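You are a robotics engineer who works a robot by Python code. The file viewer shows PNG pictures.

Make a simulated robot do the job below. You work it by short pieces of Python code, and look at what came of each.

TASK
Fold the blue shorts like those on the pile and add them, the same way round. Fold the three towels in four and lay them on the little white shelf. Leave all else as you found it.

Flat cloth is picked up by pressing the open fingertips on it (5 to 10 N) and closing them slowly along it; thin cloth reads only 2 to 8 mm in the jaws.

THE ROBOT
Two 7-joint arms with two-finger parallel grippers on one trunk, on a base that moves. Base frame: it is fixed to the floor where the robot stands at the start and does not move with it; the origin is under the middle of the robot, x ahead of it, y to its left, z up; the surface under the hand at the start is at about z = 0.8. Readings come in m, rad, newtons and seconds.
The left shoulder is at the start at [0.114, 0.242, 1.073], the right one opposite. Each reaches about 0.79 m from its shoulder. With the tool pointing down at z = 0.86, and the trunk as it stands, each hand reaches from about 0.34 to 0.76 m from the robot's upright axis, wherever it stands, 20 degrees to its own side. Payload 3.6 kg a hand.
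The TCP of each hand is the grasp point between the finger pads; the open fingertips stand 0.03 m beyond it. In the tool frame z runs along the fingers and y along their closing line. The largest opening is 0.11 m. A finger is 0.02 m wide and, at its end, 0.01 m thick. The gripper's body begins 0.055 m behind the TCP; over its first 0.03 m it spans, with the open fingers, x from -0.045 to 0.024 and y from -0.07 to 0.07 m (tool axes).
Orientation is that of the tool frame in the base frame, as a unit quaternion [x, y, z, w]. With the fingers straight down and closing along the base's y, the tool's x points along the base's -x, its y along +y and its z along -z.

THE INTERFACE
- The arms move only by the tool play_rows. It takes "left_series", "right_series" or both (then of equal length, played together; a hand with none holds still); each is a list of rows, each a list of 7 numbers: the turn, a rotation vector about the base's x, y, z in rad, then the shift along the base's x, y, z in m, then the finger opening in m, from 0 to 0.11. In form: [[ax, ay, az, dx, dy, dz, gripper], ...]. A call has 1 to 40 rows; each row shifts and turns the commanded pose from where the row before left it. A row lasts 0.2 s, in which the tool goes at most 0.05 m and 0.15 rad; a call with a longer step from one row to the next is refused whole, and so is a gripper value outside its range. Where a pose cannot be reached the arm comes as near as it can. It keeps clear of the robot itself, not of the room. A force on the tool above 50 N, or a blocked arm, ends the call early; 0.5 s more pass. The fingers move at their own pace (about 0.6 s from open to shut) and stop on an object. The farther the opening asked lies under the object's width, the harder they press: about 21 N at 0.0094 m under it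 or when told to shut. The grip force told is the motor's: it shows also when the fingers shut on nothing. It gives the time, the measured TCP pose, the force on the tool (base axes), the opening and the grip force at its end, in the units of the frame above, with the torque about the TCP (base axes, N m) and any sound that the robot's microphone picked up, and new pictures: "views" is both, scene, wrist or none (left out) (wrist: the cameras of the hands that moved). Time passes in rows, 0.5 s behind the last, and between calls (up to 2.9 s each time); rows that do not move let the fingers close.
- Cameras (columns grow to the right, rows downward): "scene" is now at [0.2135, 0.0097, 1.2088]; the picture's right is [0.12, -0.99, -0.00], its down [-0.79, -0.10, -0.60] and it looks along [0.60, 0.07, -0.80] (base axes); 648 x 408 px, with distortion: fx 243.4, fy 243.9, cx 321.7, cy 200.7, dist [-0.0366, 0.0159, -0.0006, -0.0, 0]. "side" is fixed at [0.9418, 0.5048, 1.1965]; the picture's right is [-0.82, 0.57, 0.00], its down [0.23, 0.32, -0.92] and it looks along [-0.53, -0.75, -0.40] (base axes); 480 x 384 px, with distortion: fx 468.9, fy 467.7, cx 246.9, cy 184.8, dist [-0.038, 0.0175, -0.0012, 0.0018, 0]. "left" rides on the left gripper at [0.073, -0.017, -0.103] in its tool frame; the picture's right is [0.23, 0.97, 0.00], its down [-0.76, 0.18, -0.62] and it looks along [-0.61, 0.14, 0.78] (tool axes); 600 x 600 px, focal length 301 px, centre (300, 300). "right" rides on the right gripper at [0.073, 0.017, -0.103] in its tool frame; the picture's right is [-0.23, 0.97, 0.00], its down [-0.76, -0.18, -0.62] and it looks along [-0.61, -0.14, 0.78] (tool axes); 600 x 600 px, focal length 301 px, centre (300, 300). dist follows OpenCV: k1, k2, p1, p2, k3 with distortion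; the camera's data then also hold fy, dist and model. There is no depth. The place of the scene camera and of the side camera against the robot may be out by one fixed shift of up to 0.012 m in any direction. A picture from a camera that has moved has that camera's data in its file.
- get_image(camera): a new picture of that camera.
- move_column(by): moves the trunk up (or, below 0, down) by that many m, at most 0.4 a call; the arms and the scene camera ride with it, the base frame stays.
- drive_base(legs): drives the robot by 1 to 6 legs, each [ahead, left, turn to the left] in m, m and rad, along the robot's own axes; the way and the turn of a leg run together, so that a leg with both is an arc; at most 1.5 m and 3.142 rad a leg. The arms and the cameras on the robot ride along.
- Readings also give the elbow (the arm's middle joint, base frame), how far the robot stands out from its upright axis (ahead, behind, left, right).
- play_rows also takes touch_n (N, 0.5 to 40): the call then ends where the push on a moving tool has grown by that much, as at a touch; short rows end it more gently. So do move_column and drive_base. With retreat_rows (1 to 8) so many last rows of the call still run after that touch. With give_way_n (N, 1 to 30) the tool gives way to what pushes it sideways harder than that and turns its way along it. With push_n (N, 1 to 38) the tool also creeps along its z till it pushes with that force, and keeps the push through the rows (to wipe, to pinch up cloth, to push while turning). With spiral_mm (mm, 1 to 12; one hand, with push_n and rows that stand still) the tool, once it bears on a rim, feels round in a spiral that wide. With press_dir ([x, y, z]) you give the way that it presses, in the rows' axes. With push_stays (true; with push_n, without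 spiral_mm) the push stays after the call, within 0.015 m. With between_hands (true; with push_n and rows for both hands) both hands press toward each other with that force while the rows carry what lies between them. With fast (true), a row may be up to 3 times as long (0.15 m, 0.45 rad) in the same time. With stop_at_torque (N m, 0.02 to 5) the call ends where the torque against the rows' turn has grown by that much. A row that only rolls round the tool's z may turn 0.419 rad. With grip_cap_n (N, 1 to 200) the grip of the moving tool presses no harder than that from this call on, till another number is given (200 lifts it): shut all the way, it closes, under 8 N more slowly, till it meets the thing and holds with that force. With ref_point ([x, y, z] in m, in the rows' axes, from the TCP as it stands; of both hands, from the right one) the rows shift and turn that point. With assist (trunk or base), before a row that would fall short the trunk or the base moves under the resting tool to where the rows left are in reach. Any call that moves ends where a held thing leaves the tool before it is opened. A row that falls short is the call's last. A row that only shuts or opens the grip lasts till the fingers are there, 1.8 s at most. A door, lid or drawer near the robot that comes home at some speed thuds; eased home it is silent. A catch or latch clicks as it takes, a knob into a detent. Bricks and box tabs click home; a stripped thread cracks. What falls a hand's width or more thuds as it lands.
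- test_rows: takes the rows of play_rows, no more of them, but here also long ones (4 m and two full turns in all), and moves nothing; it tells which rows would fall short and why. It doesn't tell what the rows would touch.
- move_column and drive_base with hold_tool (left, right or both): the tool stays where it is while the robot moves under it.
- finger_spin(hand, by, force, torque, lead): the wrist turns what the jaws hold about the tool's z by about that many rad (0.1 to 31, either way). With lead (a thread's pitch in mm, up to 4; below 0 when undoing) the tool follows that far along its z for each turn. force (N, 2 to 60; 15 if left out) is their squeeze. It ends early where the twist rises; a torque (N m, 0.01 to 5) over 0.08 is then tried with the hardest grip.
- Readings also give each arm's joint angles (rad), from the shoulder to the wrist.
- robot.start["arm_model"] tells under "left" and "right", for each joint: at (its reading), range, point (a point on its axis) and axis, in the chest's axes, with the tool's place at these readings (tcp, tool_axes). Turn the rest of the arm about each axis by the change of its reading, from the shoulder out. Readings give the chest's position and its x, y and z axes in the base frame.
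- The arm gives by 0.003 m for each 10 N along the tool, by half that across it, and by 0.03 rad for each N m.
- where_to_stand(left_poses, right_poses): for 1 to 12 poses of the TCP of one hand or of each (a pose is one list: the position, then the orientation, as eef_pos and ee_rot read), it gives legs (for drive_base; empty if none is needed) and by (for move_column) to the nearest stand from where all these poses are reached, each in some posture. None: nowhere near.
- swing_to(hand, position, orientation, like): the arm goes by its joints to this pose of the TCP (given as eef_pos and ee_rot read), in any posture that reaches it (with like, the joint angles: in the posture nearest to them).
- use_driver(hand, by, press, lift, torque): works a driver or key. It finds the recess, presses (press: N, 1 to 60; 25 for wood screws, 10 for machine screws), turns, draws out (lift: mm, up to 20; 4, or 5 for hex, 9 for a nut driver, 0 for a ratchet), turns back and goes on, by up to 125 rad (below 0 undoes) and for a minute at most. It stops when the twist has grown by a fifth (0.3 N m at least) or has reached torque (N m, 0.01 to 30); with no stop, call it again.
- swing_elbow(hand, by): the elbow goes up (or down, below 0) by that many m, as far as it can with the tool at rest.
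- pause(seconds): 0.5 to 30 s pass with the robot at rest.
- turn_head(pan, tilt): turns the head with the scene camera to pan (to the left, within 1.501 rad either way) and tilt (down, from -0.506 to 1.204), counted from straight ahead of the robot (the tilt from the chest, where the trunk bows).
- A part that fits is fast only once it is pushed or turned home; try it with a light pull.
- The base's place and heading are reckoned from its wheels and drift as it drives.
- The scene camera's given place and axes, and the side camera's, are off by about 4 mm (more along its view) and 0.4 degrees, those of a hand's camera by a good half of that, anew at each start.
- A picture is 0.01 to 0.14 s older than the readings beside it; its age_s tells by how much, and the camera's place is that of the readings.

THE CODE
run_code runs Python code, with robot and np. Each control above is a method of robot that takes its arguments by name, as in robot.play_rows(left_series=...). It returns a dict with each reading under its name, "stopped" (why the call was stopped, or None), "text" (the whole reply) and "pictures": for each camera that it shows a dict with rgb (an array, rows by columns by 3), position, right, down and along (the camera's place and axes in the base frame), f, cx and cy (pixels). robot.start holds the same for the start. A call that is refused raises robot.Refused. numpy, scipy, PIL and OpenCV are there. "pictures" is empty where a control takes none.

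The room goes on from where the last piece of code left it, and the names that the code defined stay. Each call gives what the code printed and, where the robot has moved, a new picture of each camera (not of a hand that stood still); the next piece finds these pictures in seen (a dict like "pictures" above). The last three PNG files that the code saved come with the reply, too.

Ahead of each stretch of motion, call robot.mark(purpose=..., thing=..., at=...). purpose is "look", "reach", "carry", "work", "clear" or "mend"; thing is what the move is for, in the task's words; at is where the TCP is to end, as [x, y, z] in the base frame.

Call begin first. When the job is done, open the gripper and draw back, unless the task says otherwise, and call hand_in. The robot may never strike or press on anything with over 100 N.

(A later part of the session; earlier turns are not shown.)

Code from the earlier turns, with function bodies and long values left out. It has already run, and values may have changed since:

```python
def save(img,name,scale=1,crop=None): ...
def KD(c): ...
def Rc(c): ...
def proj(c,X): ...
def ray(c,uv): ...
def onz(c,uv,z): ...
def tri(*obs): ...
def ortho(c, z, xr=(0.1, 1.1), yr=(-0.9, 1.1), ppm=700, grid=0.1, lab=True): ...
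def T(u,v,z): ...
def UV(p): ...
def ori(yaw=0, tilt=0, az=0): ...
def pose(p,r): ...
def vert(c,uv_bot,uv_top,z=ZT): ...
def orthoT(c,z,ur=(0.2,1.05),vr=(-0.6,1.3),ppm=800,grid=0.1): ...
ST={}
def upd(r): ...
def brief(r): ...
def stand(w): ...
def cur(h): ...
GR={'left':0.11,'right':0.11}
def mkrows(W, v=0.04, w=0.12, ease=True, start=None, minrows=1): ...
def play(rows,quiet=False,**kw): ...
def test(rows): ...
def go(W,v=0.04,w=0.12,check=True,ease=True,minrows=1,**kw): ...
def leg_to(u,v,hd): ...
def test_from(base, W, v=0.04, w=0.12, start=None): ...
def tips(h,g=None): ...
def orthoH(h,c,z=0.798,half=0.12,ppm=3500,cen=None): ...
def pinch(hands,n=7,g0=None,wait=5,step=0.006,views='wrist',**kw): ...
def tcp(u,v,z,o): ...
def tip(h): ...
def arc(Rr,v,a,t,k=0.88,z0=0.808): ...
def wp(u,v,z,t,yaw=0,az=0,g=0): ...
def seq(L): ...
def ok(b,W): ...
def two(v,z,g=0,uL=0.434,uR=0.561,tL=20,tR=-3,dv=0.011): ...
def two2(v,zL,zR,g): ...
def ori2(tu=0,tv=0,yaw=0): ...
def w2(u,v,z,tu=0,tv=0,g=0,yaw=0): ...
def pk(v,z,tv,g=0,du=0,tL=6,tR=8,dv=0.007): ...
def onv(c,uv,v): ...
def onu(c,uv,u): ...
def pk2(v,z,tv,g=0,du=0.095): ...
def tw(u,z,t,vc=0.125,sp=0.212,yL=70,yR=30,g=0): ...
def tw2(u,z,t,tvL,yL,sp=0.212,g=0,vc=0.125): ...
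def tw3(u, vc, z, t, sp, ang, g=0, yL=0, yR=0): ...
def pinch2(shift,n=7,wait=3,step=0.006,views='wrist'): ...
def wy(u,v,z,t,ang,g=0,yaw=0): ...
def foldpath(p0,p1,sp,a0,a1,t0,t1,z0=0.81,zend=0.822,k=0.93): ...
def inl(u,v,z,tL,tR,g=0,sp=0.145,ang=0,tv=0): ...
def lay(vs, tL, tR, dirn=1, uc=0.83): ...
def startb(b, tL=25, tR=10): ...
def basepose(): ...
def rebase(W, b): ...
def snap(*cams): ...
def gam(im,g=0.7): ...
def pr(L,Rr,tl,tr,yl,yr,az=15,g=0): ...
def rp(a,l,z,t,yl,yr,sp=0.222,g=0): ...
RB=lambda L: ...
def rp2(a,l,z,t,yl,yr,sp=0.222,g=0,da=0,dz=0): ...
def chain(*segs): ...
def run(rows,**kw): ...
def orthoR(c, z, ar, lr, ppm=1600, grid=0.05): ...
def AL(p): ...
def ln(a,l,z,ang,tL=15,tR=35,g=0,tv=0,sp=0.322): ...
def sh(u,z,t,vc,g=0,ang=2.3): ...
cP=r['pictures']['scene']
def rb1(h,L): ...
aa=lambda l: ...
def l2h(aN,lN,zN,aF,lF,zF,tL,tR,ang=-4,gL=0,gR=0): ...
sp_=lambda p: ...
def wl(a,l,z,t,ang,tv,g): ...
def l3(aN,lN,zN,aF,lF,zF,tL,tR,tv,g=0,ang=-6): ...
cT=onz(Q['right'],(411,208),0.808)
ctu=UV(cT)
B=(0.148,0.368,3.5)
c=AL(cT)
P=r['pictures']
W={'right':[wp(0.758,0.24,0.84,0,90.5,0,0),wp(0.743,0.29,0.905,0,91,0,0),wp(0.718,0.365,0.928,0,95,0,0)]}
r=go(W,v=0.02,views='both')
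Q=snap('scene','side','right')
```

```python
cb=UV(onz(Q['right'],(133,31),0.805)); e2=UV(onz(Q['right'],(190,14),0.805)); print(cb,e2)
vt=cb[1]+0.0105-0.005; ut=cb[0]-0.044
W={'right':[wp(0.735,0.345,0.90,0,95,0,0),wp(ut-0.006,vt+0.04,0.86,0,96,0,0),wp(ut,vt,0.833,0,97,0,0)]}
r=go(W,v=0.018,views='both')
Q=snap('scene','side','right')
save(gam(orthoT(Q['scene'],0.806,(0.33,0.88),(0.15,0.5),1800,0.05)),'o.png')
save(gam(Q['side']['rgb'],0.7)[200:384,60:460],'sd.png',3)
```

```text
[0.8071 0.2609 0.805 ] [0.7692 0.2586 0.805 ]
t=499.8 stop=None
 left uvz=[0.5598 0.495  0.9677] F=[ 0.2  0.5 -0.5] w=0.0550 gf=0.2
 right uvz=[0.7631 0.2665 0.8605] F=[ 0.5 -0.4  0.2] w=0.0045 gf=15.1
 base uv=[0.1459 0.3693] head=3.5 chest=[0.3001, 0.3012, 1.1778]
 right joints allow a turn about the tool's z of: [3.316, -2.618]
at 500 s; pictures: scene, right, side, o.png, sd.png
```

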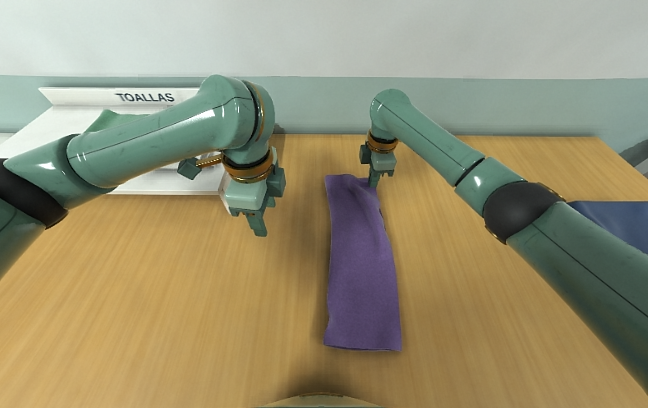

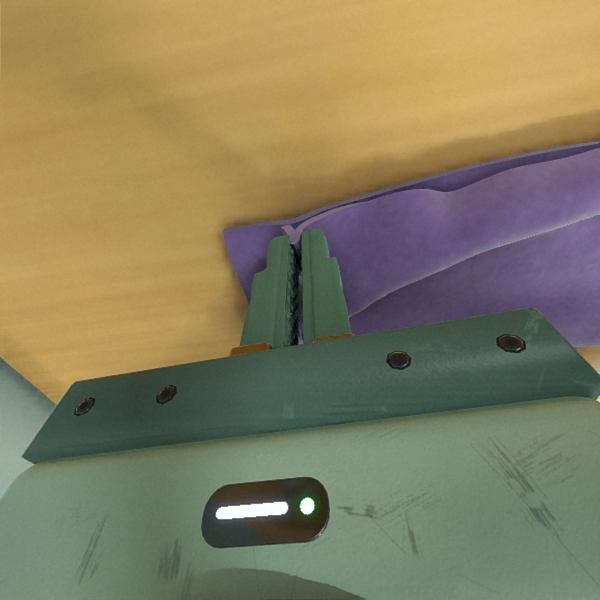

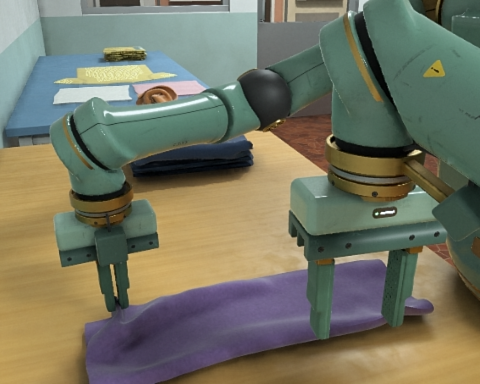

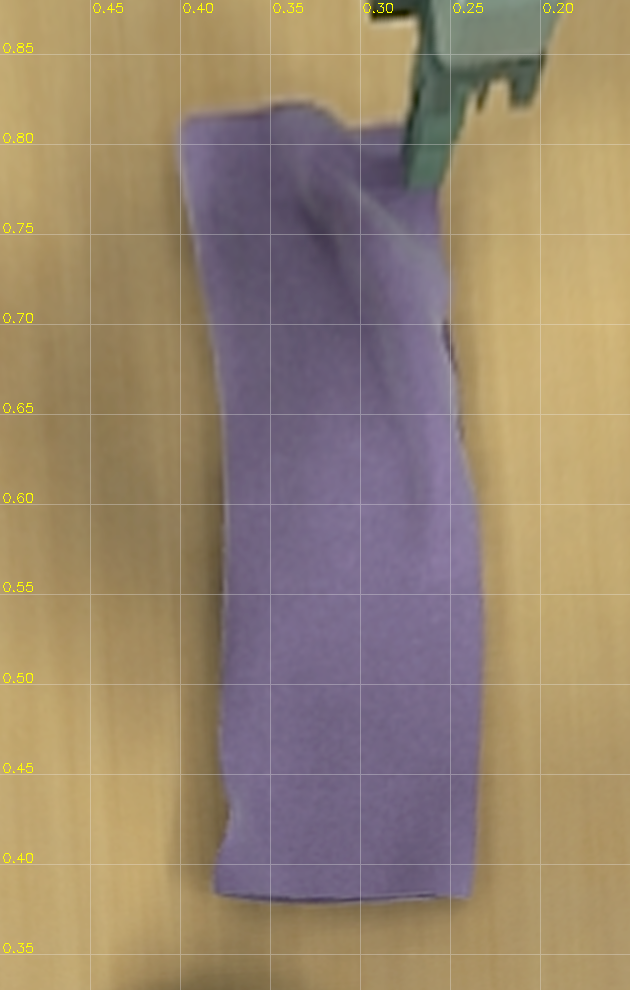

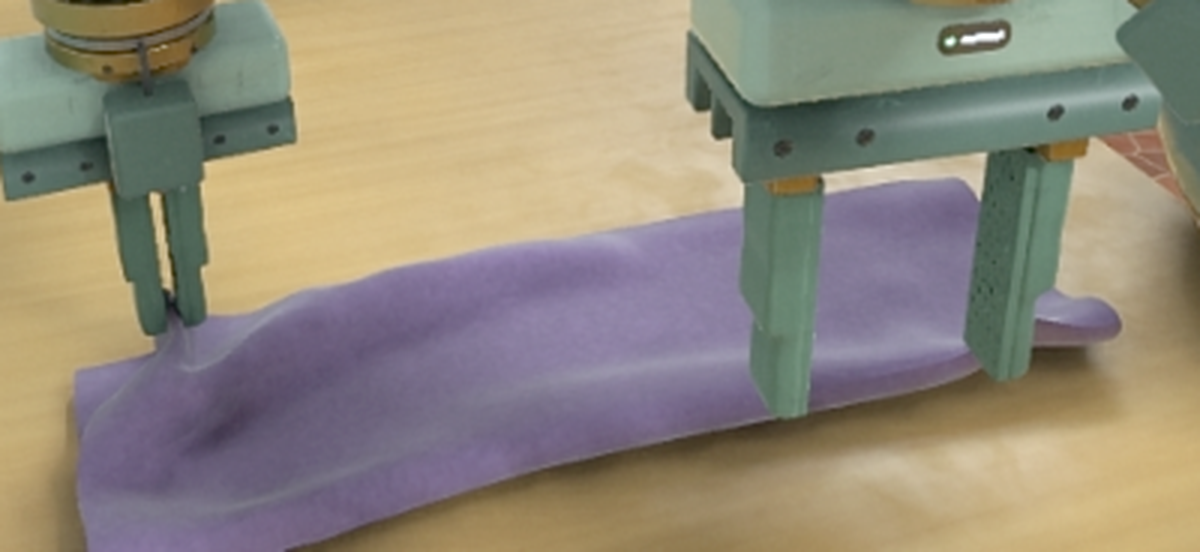

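```python
Wa={'right':[wp(ut+0.007,vt-0.007,0.834,0,97,0,0)]}
Wb={'right':[wp(ut+0.012,vt-0.008,0.835,0,97,0,0.032)]}
robot.mark(purpose='clear',thing='purple towel',at=list(map(float,T(0.62,0.07,1.03))))
run(chain((Wa,dict(v=0.01)),(Wb,dict(minrows=3))),quiet=True)
W={'right':[wp(ut+0.01,vt-0.02,0.87,0,95,0,0.036),wy(0.72,0.15,0.94,10,55,0.04),wy(0.62,0.09,1.02,20,5,0.04)],
   'left':[wp(0.562,0.48,0.937,0,-92,0,0.057),wp(0.575,0.43,0.915,0,-90,0,0.058),wp(0.585,0.385,0.885,0,-88,0,0.058)]}
r=go(W,v=0.035,w=0.14,views='both')
Q=snap('scene','side','left')
save(gam(np.hstack([orthoT(Q['scene'],0.808,(0.33,0.88),(0.15,0.5),1700,0.05),orthoT(Q['left'],0.808,(0.33,0.88),(0.15,0.5),1700,0.05)])),'o.png')
save(gam(Q['side']['rgb'],0.7)[200:384,60:460],'sd.png',3)
```

```text
t=504.4 stop=None
 left uvz=[0.5844 0.3846 0.9131] F=[0.5 0.6 0. ] w=0.0580 gf=0.1
 right uvz=[0.6103 0.0894 1.0457] F=[ 0.7 -0.5  0.6] w=0.0393 gf=0.0
 base uv=[0.1459 0.3693] head=3.5 chest=[0.3003, 0.301, 1.1773]
 left joints allow a turn about the tool's z of: [3.84, -2.618]
 right joints allow a turn about the tool's z of: [1.396, -5.061]
at 504 s; pictures: scene, right, left, side, o.png, sd.png
```

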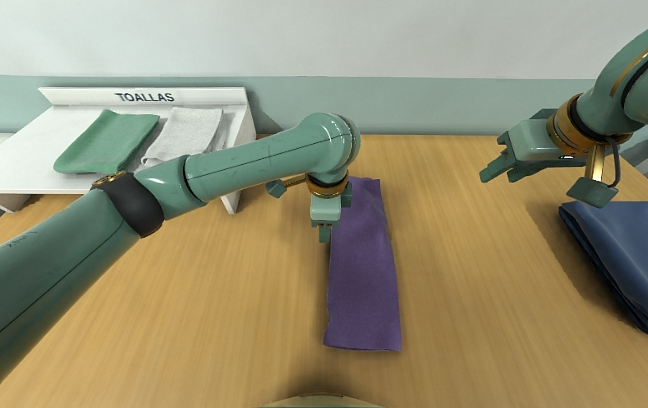

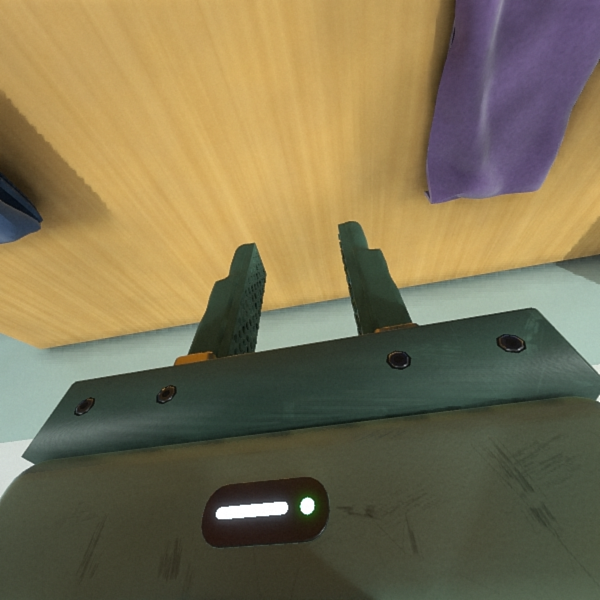

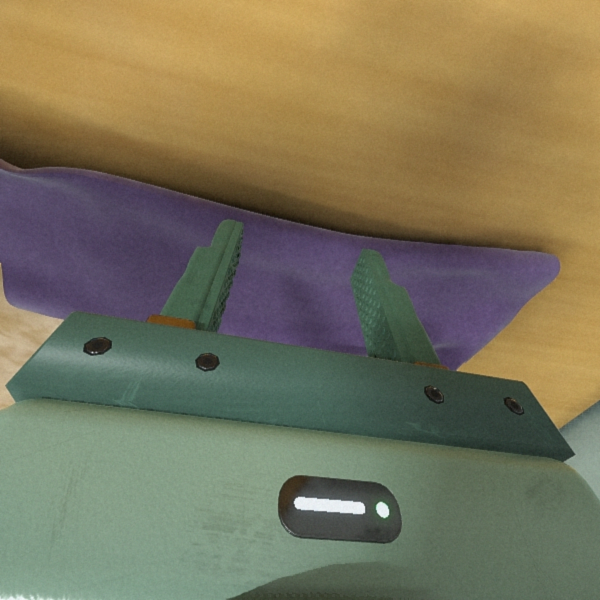

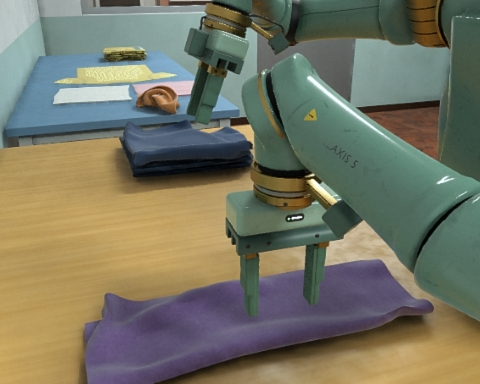

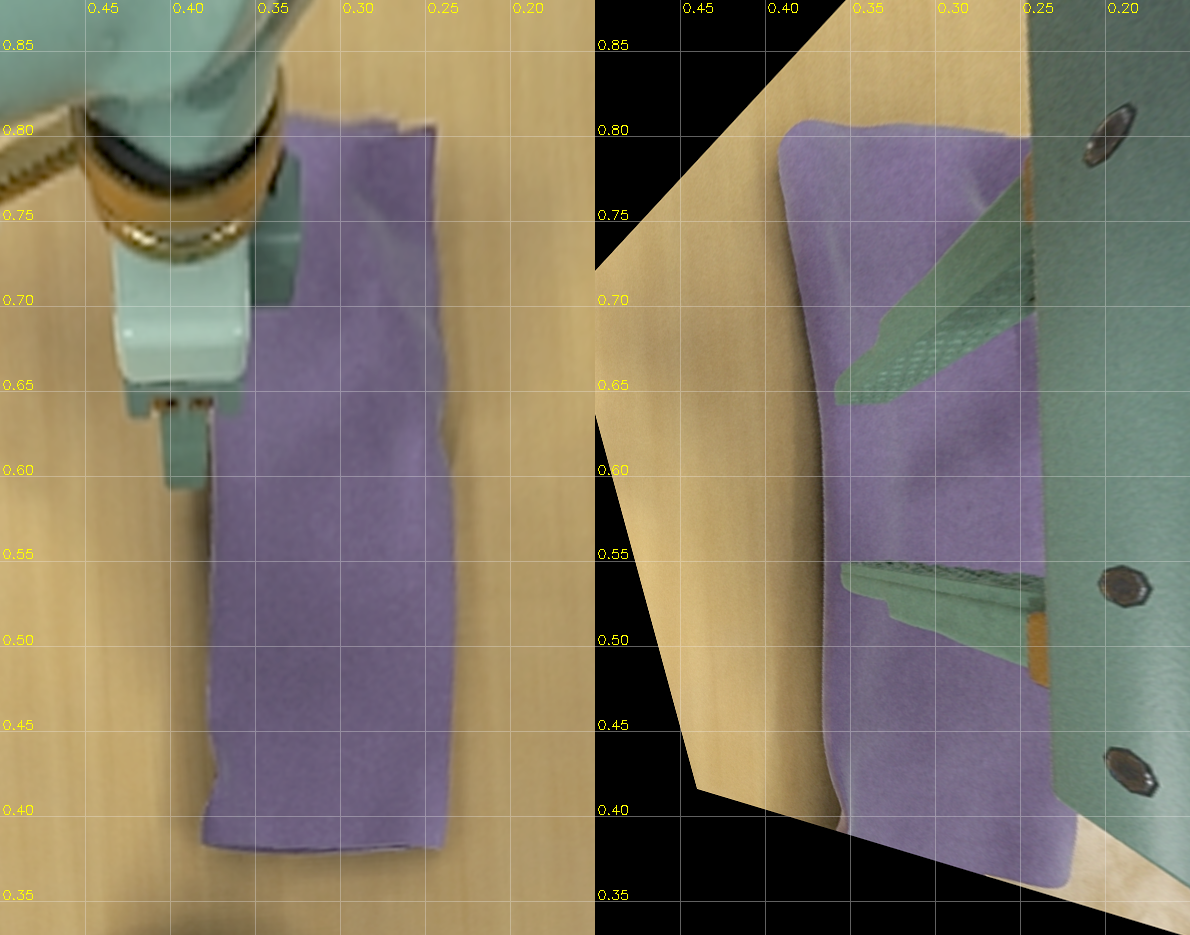

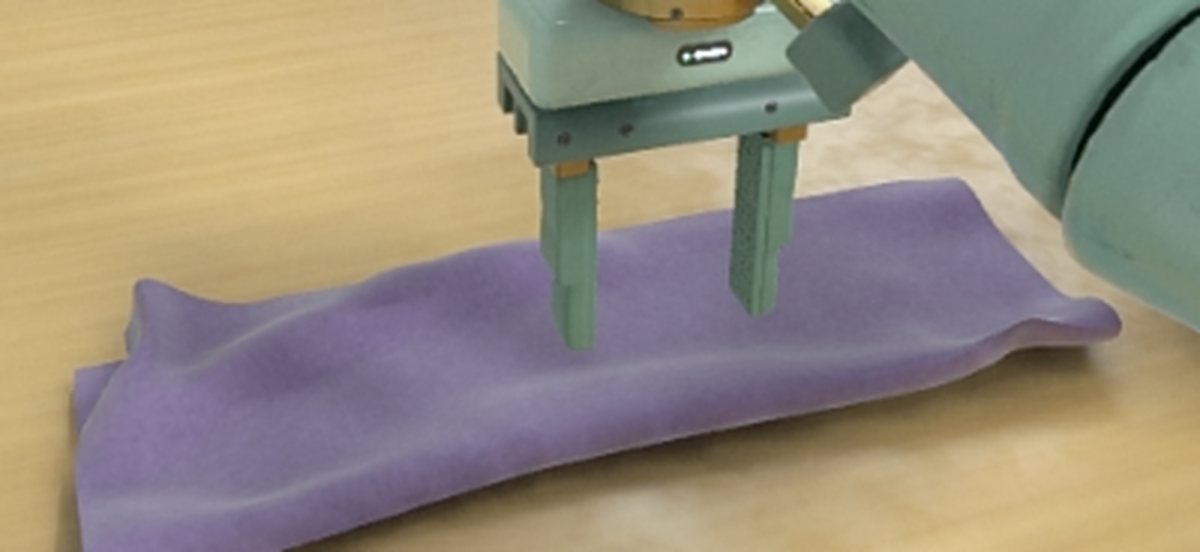

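```python
W={'left':[wp(0.588,0.32,0.855,0,-87.5,0,0.058),wp(0.589,0.301,0.835,0,-87.5,0,0.058),wp(0.589,0.30,0.816,0,-87.5,0,0.058)]}
robot.mark(purpose='reach',thing='purple towel',at=list(map(float,W['left'][-1][0])))
go(W,v=0.022,quiet=True)
r=pinch(['left'],n=7,wait=3,views='wrist')
print(tip('left'))
```

```text
t=510.6 stop=None
 left uvz=[0.5902 0.3002 0.8385] F=[1.4 0.9 6.2] w=0.0088 gf=15.7
 right uvz=[0.6102 0.0895 1.0458] F=[ 0.7 -0.6  0.1] w=0.0393 gf=0.0
 base uv=[0.1459 0.3693] head=3.5 chest=[0.2996, 0.3012, 1.1779]
 left_mean force: [0.64, 0.7, 5.95]
 right_mean force: [0.55, -0.6, 0.21]
 left joints allow a turn about the tool's z of: [3.316, -2.618]
[0.5902 0.3001 0.8105]
at 511 s; pictures: scene, left, side
```

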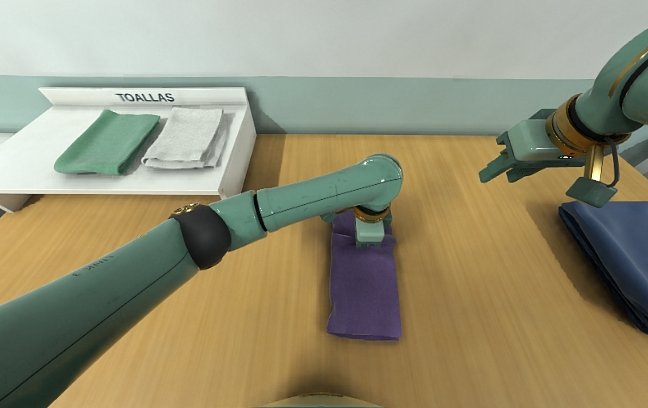

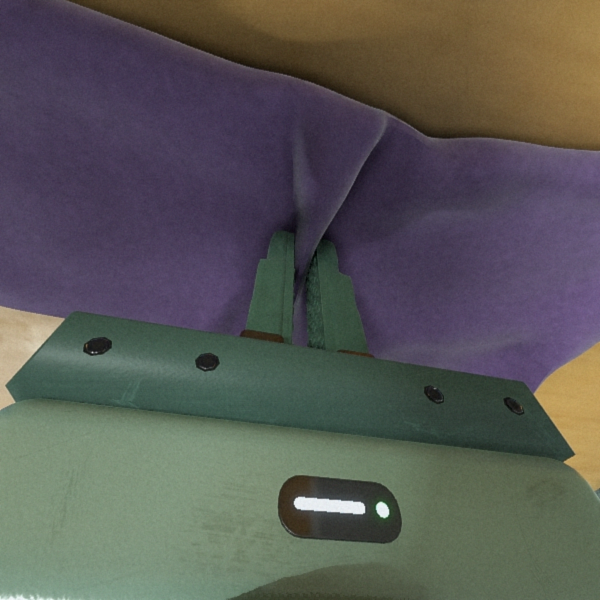

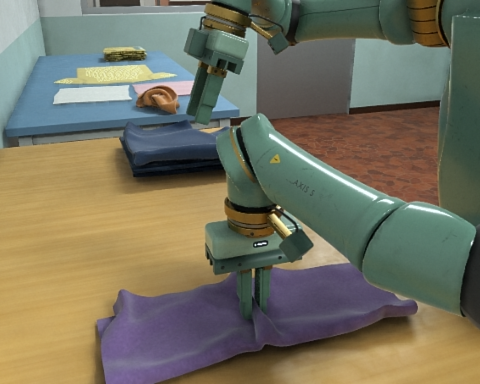

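```python
W={'left':[wp(0.59,0.30,0.90,0,-87.5,0,0),wp(0.59,0.302,1.02,2,-87.5,3,0),wp(0.63,0.35,1.11,14,-87,3,0)]}
robot.mark(purpose='work',thing='purple towel: second fold',at=list(map(float,W['left'][-1][0])))
r=go(W,v=0.026,w=0.1,views='both')
Q=snap('scene','side','left','right')
save(np.hstack([gam(Q['scene']['rgb'])[50:290,220:440],gam(Q['side']['rgb'])[50:290,130:350]]),'s.png',3.5)
```

```text
t=514.0 stop=None
 left uvz=[0.6218 0.3492 1.134 ] F=[ 0.5  0.6 -0.7] w=0.0085 gf=15.0
 right uvz=[0.6105 0.0892 1.0457] F=[ 0.6 -0.5  0. ] w=0.0393 gf=0.1
 base uv=[0.1459 0.3693] head=3.5 chest=[0.2997, 0.3009, 1.1783]
 left joints allow a turn about the tool's z of: [4.014, -3.142]
at 517 s; pictures: scene, left, side, s.png
```

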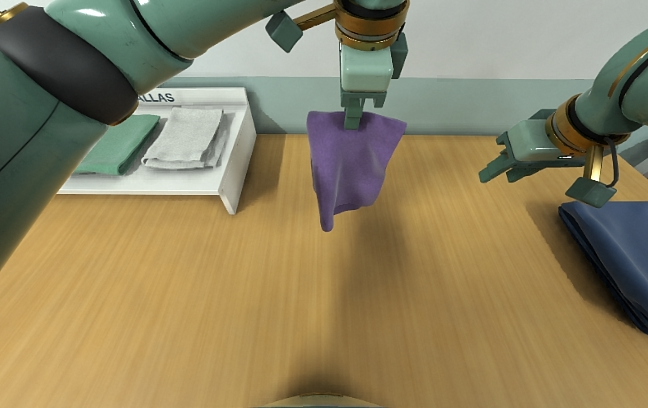

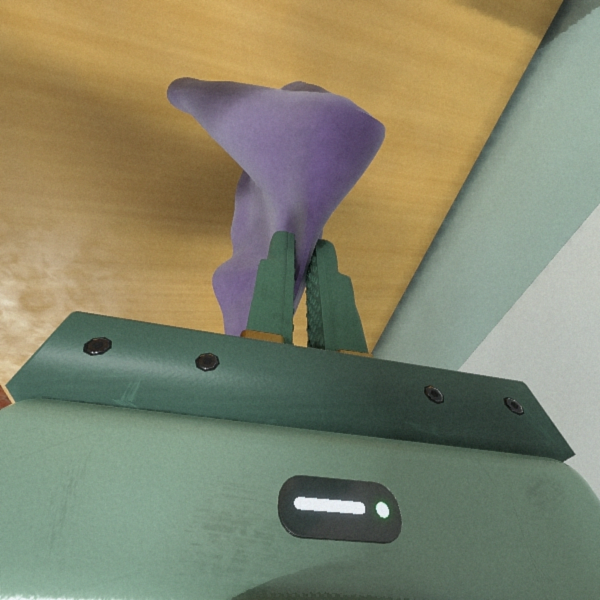

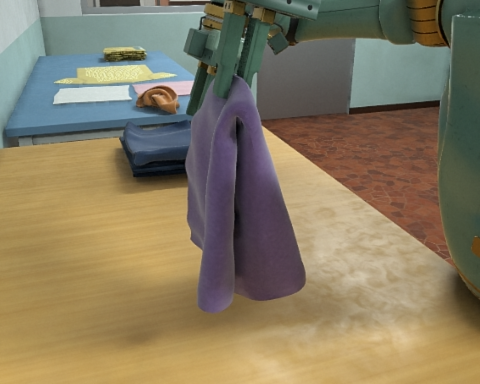

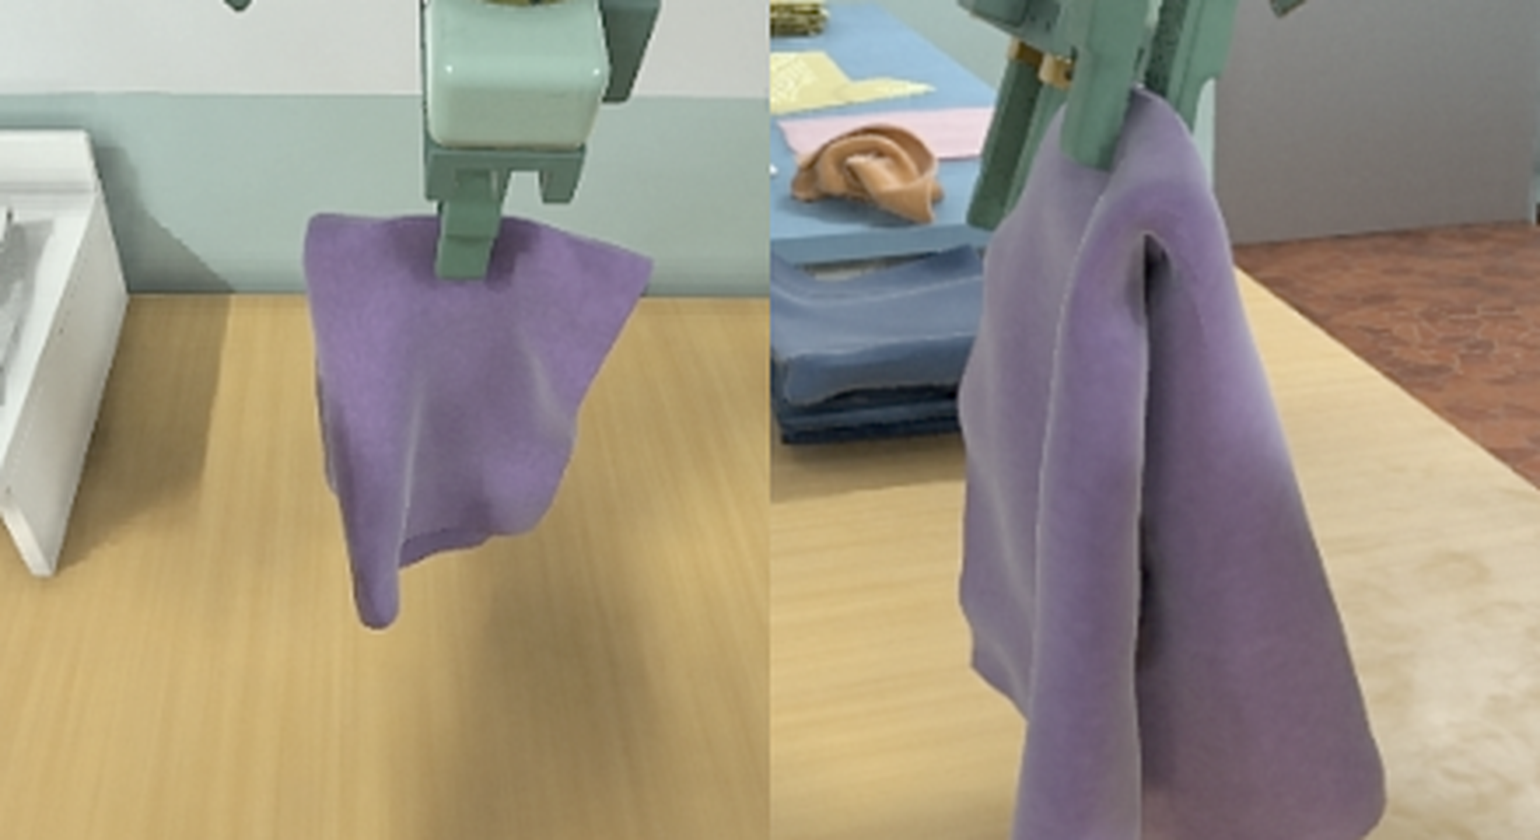

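```python
print(np.round(UV(onz(cP,(272,355),0.0)),3))
vc=1.113
Wl=[sh(0.56,1.04,0,vc),sh(0.60,1.005,0,vc),sh(0.70,0.995,0,vc),sh(0.80,0.985,4,vc),sh(0.865,0.953,10,vc),sh(0.875,0.953,12,vc,0.03),sh(0.915,0.955,24,vc,0.034),sh(0.90,1.01,24,vc,0.036)]
for b in [(0.148,0.76,-18),(0.148,0.80,-18),(0.148,0.80,-12),(0.148,0.82,-22)]:
    print(b,test_from(b,{'left':[wy(0.55,0.95,1.08,5,-10,0,-90)]+Wl},0.04,0.15)[:260])
```

```text
[0.264 1.166 0.   ]
(0.148, 0.76, -18) every row is in reach
(0.148, 0.8, -18) every row is in reach
(0.148, 0.8, -12) every row is in reach
(0.148, 0.82, -22) every row is in reach
at 518 s; pictures: scene, side
```

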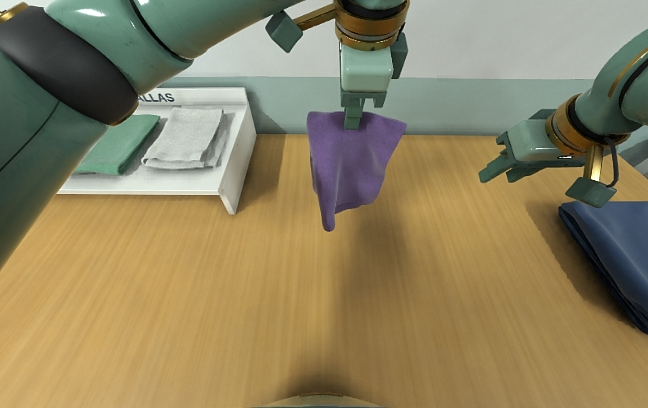

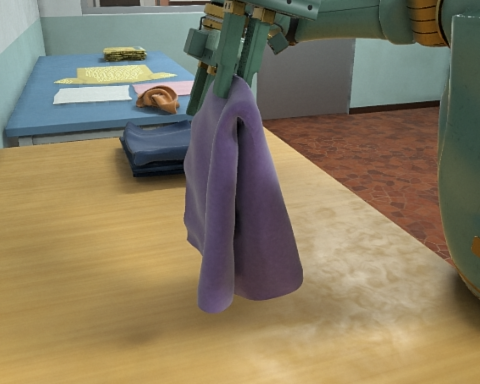

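```python
import inspect
print(tip('left'), UV(tip('left')))
```

```text
[0.6286 0.3496 1.1068] [0.5079 0.5093 1.1068]
at 518 s; pictures: none, as the robot has not moved
```

```python
P=snap('scene','side','left','right')
save(P['scene']['rgb'],'a.png',2)
save(P['side']['rgb'],'b.png',2)
save(np.hstack([P['left']['rgb'],P['right']['rgb']]),'c.png',1)
print(ST['robot x, y, heading'], GR)
```

```text
[0.242, 0.3148, -0.219] {'left': 0.0, 'right': 0.04}
at 518 s; pictures: a.png, b.png, c.png
```

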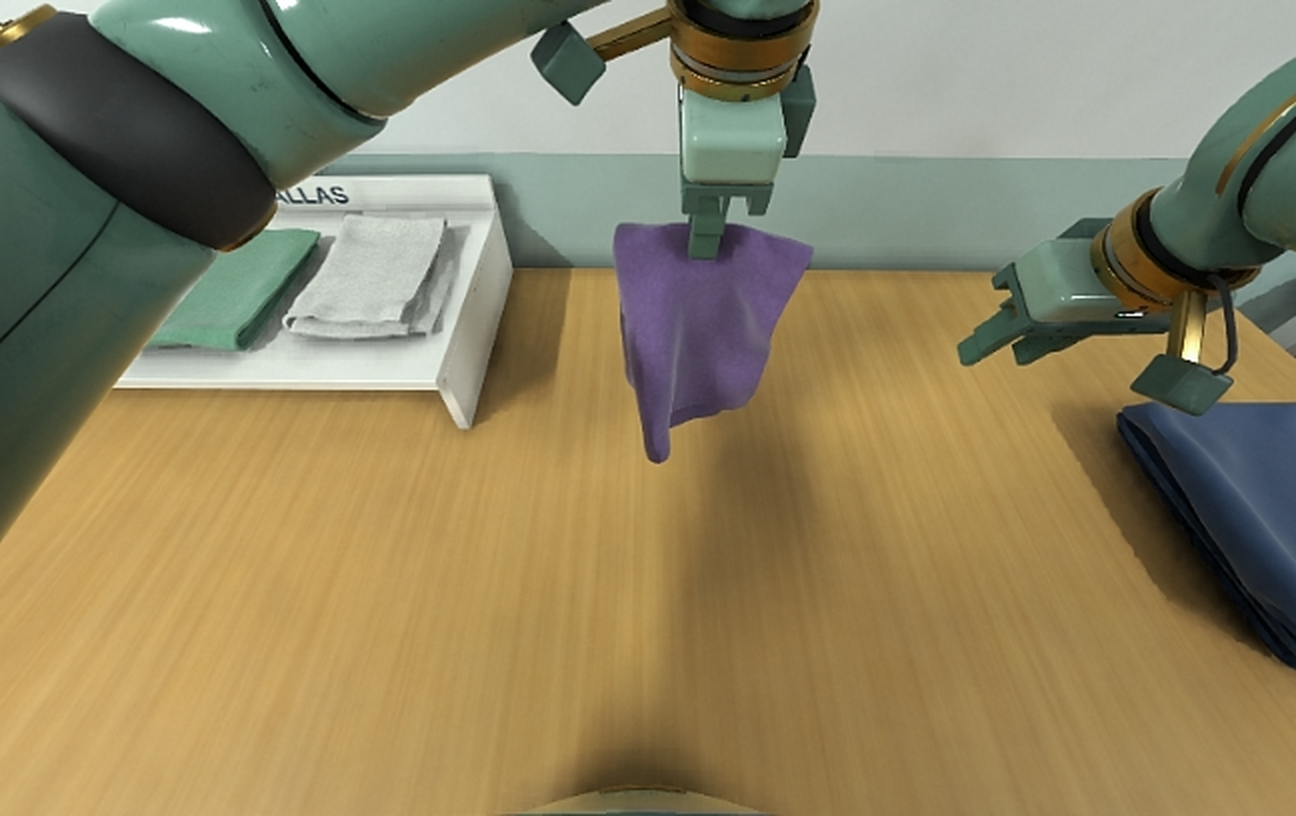

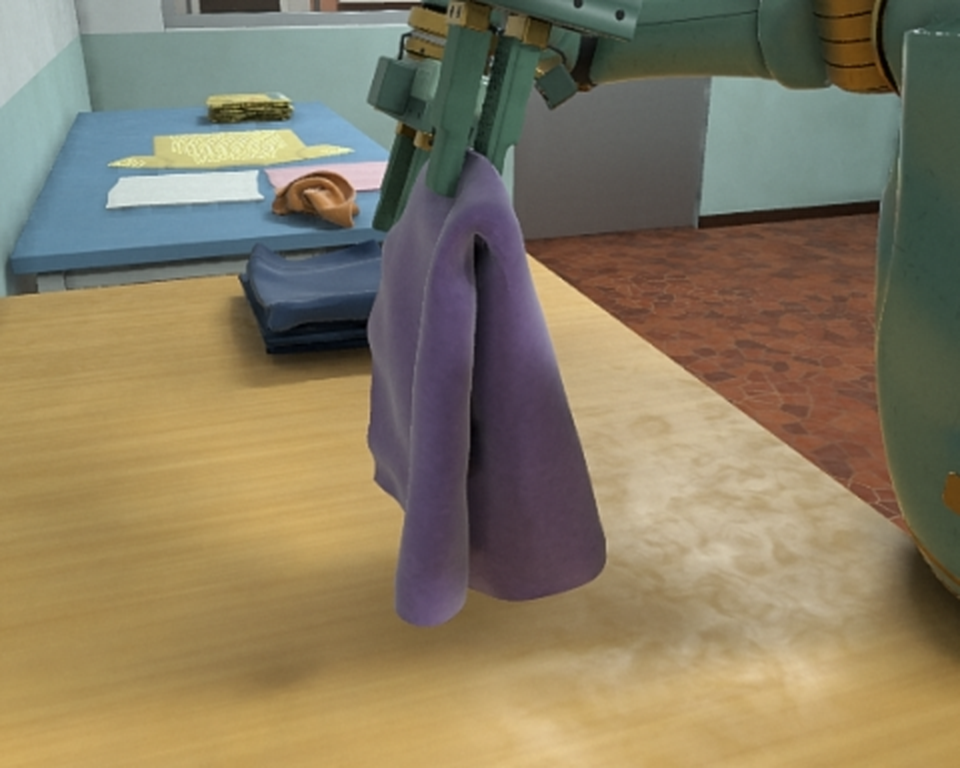

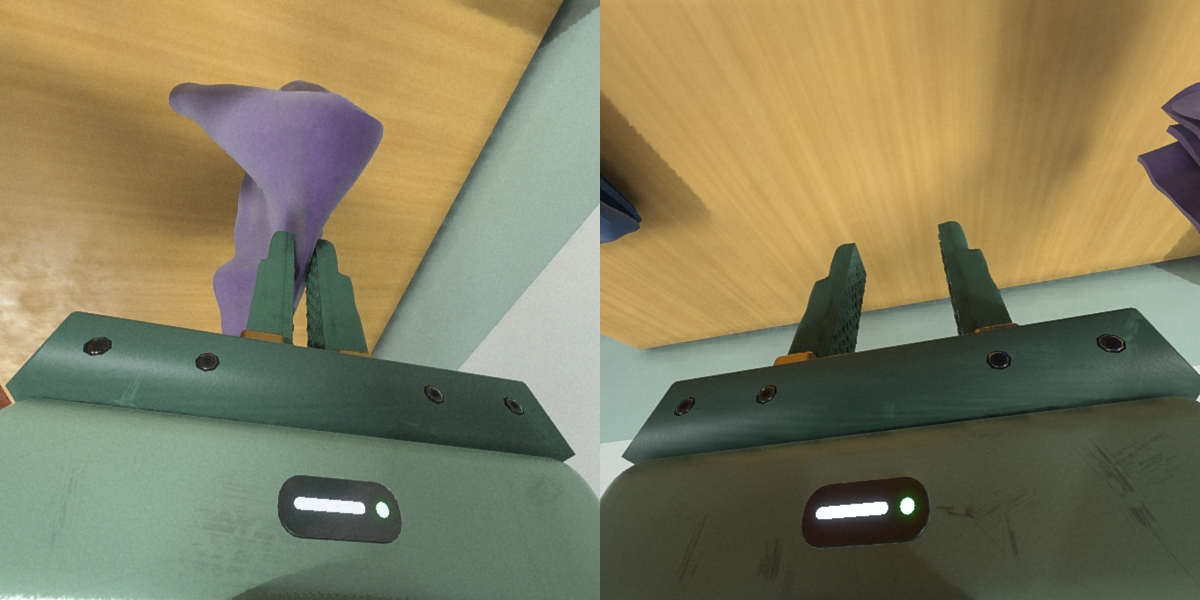

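```python
vc=1.113
B=(0.148,0.78,-15)
Wl=[sh(0.535,1.07,0,vc),sh(0.56,1.04,0,vc),sh(0.60,1.005,0,vc),sh(0.70,0.995,0,vc),sh(0.80,0.985,4,vc),sh(0.865,0.953,10,vc),sh(0.875,0.953,12,vc,0.03),sh(0.915,0.955,24,vc,0.034),sh(0.90,1.01,24,vc,0.036)]
Wc=rebase({'left':Wl[:1]},B)
print(UV(Wc['left'][0][0]))
mid=w2(0.53,0.58,1.09,6,0,0,-80)
print(test(mkrows({'left':[mid]+Wc['left']})))
print(test(mkrows({'left':[mid]+rebase({'left':Wl},B)['left']})))
print(leg_to(*B))
print(ST['left_joints'] if 'left_joints' in ST else [k for k in ST])
```

```text
[0.4109 0.7976 1.098 ]
every row is in reach
every row is in reach
[-0.039352070497609866, 0.4105949430908336, -0.32205206811824216]
['stopped', 'clock', 'left_eef_pos', 'left_ee_rot', 'left_ft_force', 'left_moment', 'left_width', 'left_finger_force', 'left_joint angles', 'left_elbow', 'right_eef_pos', 'right_ee_rot', 'right_ft_force', 'right_moment', 'right_width', 'right_finger_force', 'right_joint angles', 'right_elbow', 'trunk travel left (down, up)', 'robot x, y, heading', 'stands out', 'chest position', 'chest axes', 'head pan, tilt', 'arm_model', "left joints allow a turn about the tool's z of", "right joints allow a turn about the tool's z of", 'stopped in row 5 (right hand)', 'left_mean force', 'right_mean force', 'right hand out of reach, approached as far as the arm can']
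at 518 s; pictures: scene, side
```

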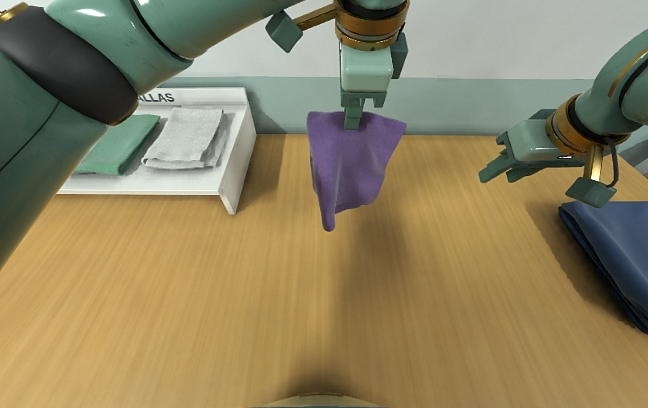

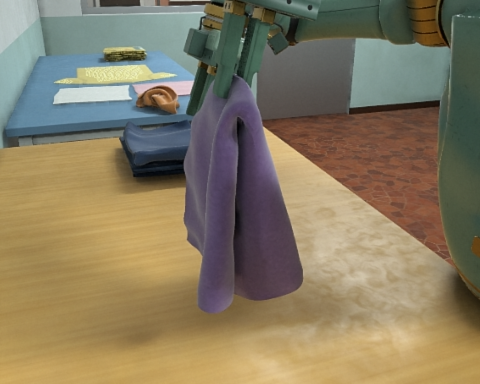

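```python
robot.mark(purpose='carry',thing='purple towel',at=list(map(float,Wl[5][0])))
go({'left':[mid]+Wc['left']},v=0.035,w=0.12)
print(ST['stands out'])
r=robot.drive_base(legs=[leg_to(*B)]); upd(r); brief(r)
print(tip('left'),tip('right'))
P=snap('scene','left')
save(P['scene']['rgb'],'a.png',2)
save(orthoT(P['scene'],0.923,(0.45,1.05),(0.55,1.35),1200,0.05),'b.png')
save(orthoT(P['left'],0.923,(0.45,1.05),(0.55,1.35),1200,0.05),'c.png')
```

```text
t=521.5 stop=None
 left uvz=[0.4107 0.7985 1.0979] F=[ 0.6  0.6 -0.7] w=0.0083 gf=15.5
 right uvz=[0.6102 0.0894 1.0461] F=[ 0.5 -0.6  0. ] w=0.0393 gf=0.2
 base uv=[0.1459 0.3693] head=3.5 chest=[0.2996, 0.3011, 1.1786]
 left joints allow a turn about the tool's z of: [3.316, -3.84]
[0.47, 0.32, 0.62, 0.6]
t=525.2 stop=None
 left uvz=[0.5327 1.111  1.0983] F=[ 0.5  1.  -0.9] w=0.0083 gf=14.6
 right uvz=[0.5037 0.3756 1.0462] F=[ 0.4 -0.9  0.5] w=0.0393 gf=0.0
 base uv=[0.1505 0.7816] head=-14.8 chest=[0.4095, 0.683, 1.1789]
[0.5327 1.111  1.0703] [0.5131 0.3734 1.0199]
at 526 s; pictures: scene, right, left, side, a.png, b.png, c.png
```

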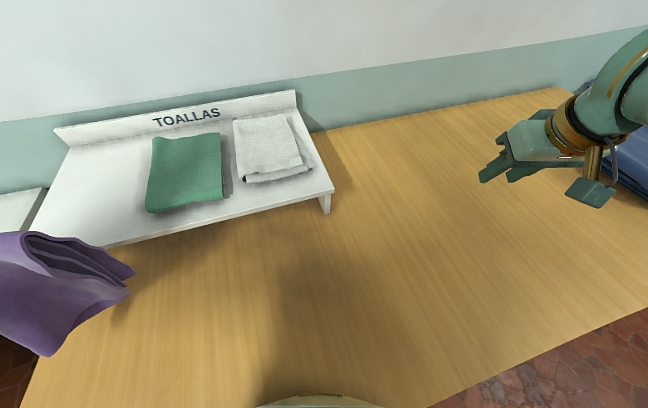

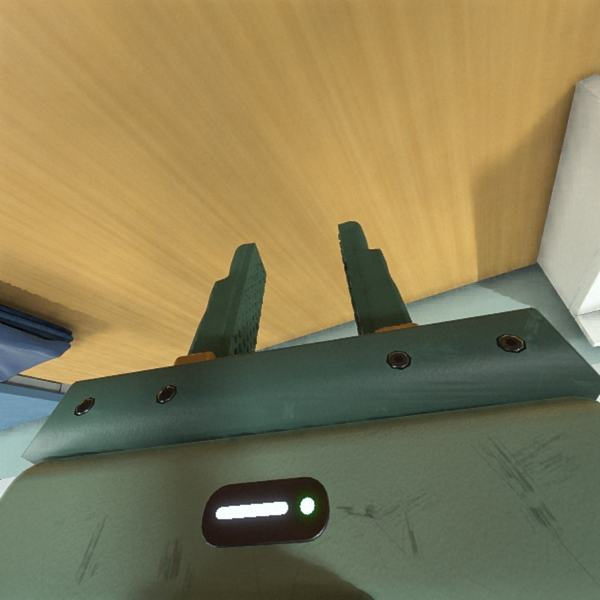

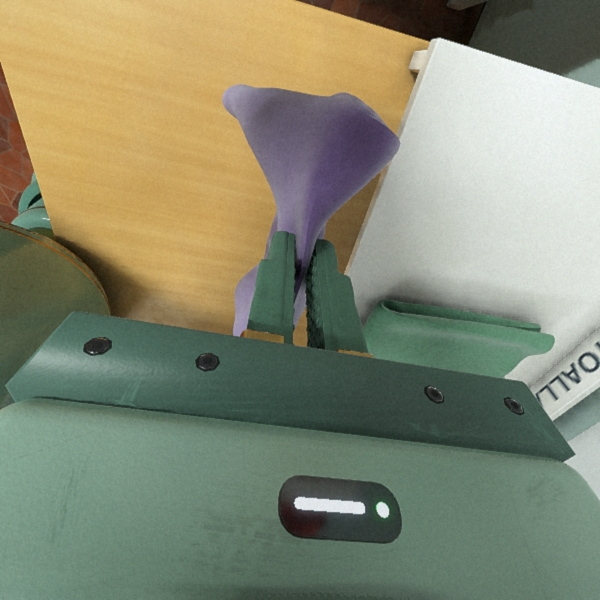

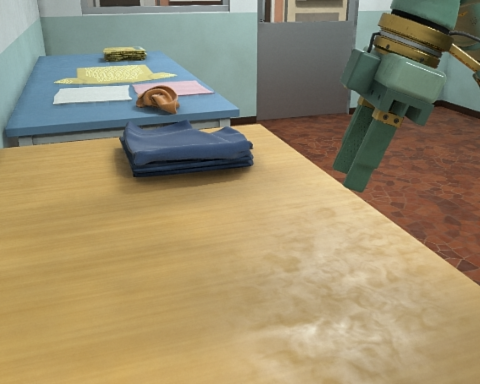

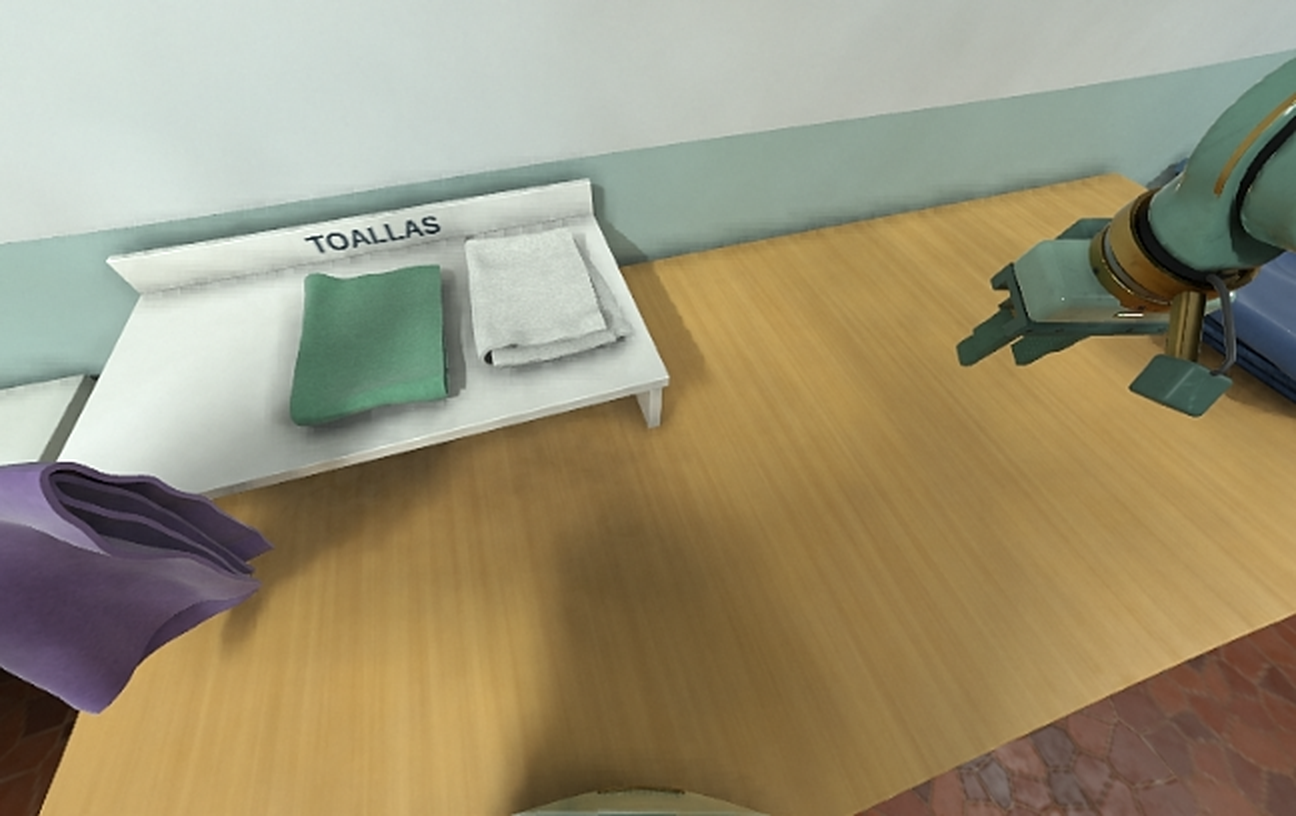

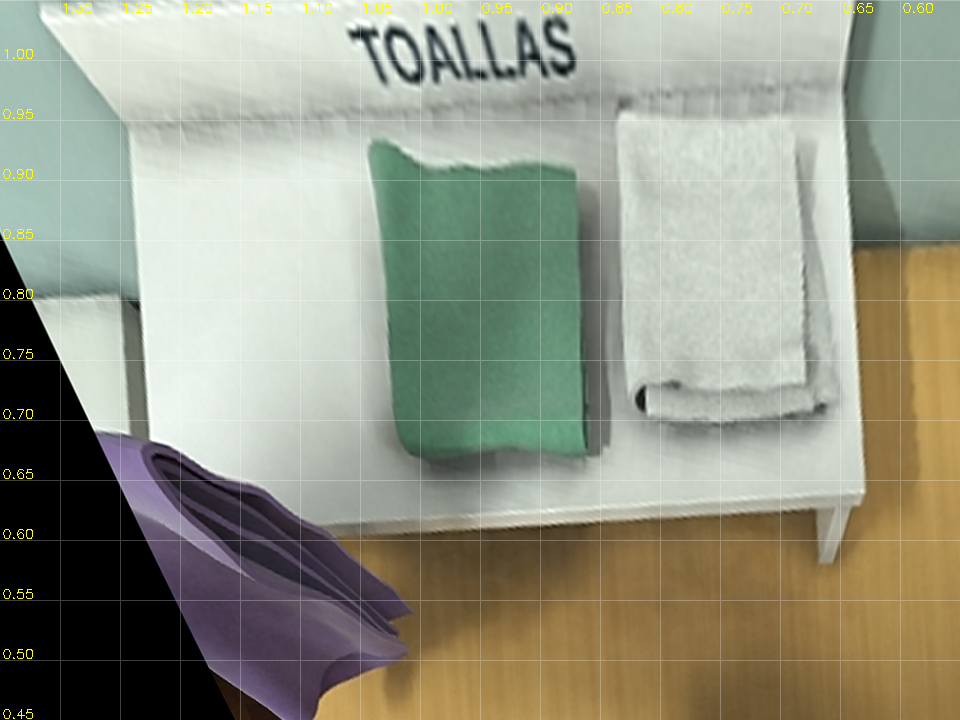

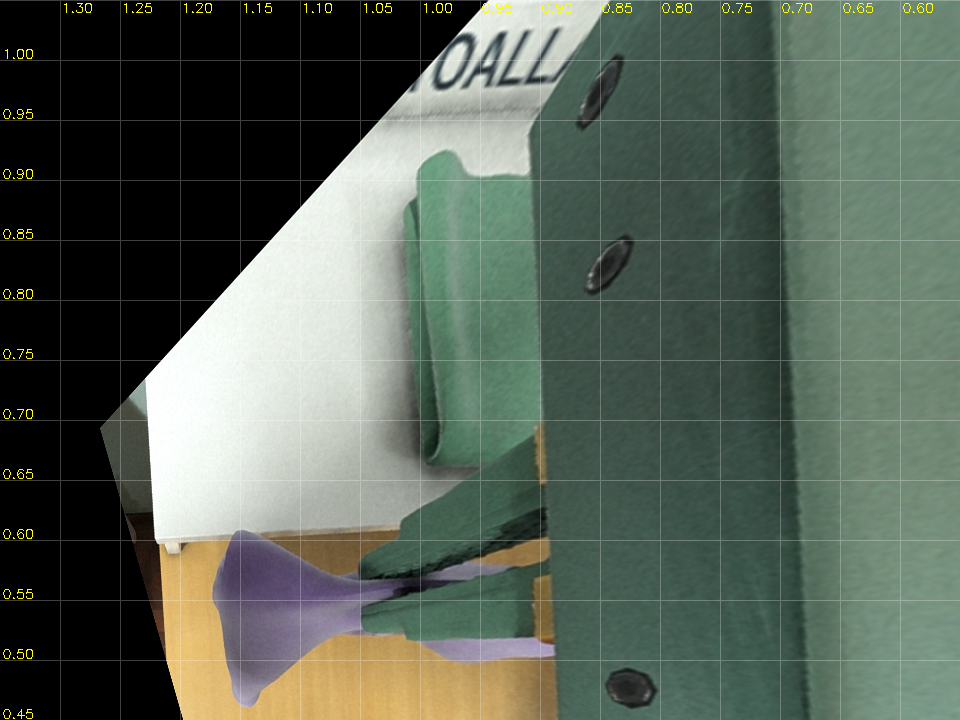

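```python
vc=1.124; an=3.2
Wl=[sh(0.56,1.03,0,vc,0,an),sh(0.595,1.005,0,vc,0,an),sh(0.68,0.995,0,vc,0,an),sh(0.78,0.985,4,vc,0,an),sh(0.845,0.955,10,vc,0,an)]
We=[sh(0.855,0.954,12,vc,0.03,an),sh(0.895,0.956,24,vc,0.034,an),sh(0.88,1.01,24,vc,0.036,an)]
print(test(mkrows({'left':Wl+We})))
robot.mark(purpose='carry',thing='purple towel',at=list(map(float,Wl[-1][0])))
r=go({'left':Wl},v=0.016,w=0.08)
print(tip('left'))
P=snap('scene','left')
save(P['scene']['rgb'],'a.png',4,(0,60,330,300))
save(orthoT(P['scene'],0.935,(0.45,1.05),(0.75,1.35),1400,0.05),'b.png')
save(orthoT(P['left'],0.935,(0.45,1.05),(0.75,1.35),1400,0.05),'c.png')
```

```text
every row is in reach
t=531.6 stop=None
 left uvz=[0.8397 1.1255 0.9824] F=[ 0.2  0.7 -0.6] w=0.0083 gf=14.8
 right uvz=[0.5036 0.3751 1.0461] F=[ 0.5 -0.7  0.3] w=0.0393 gf=0.1
 base uv=[0.1505 0.7816] head=-14.8 chest=[0.4093, 0.6822, 1.1777]
 left joints allow a turn about the tool's z of: [2.443, -3.665]
[0.8446 1.1258 0.9548]
at 532 s; pictures: scene, left, side, a.png, b.png, c.png
```

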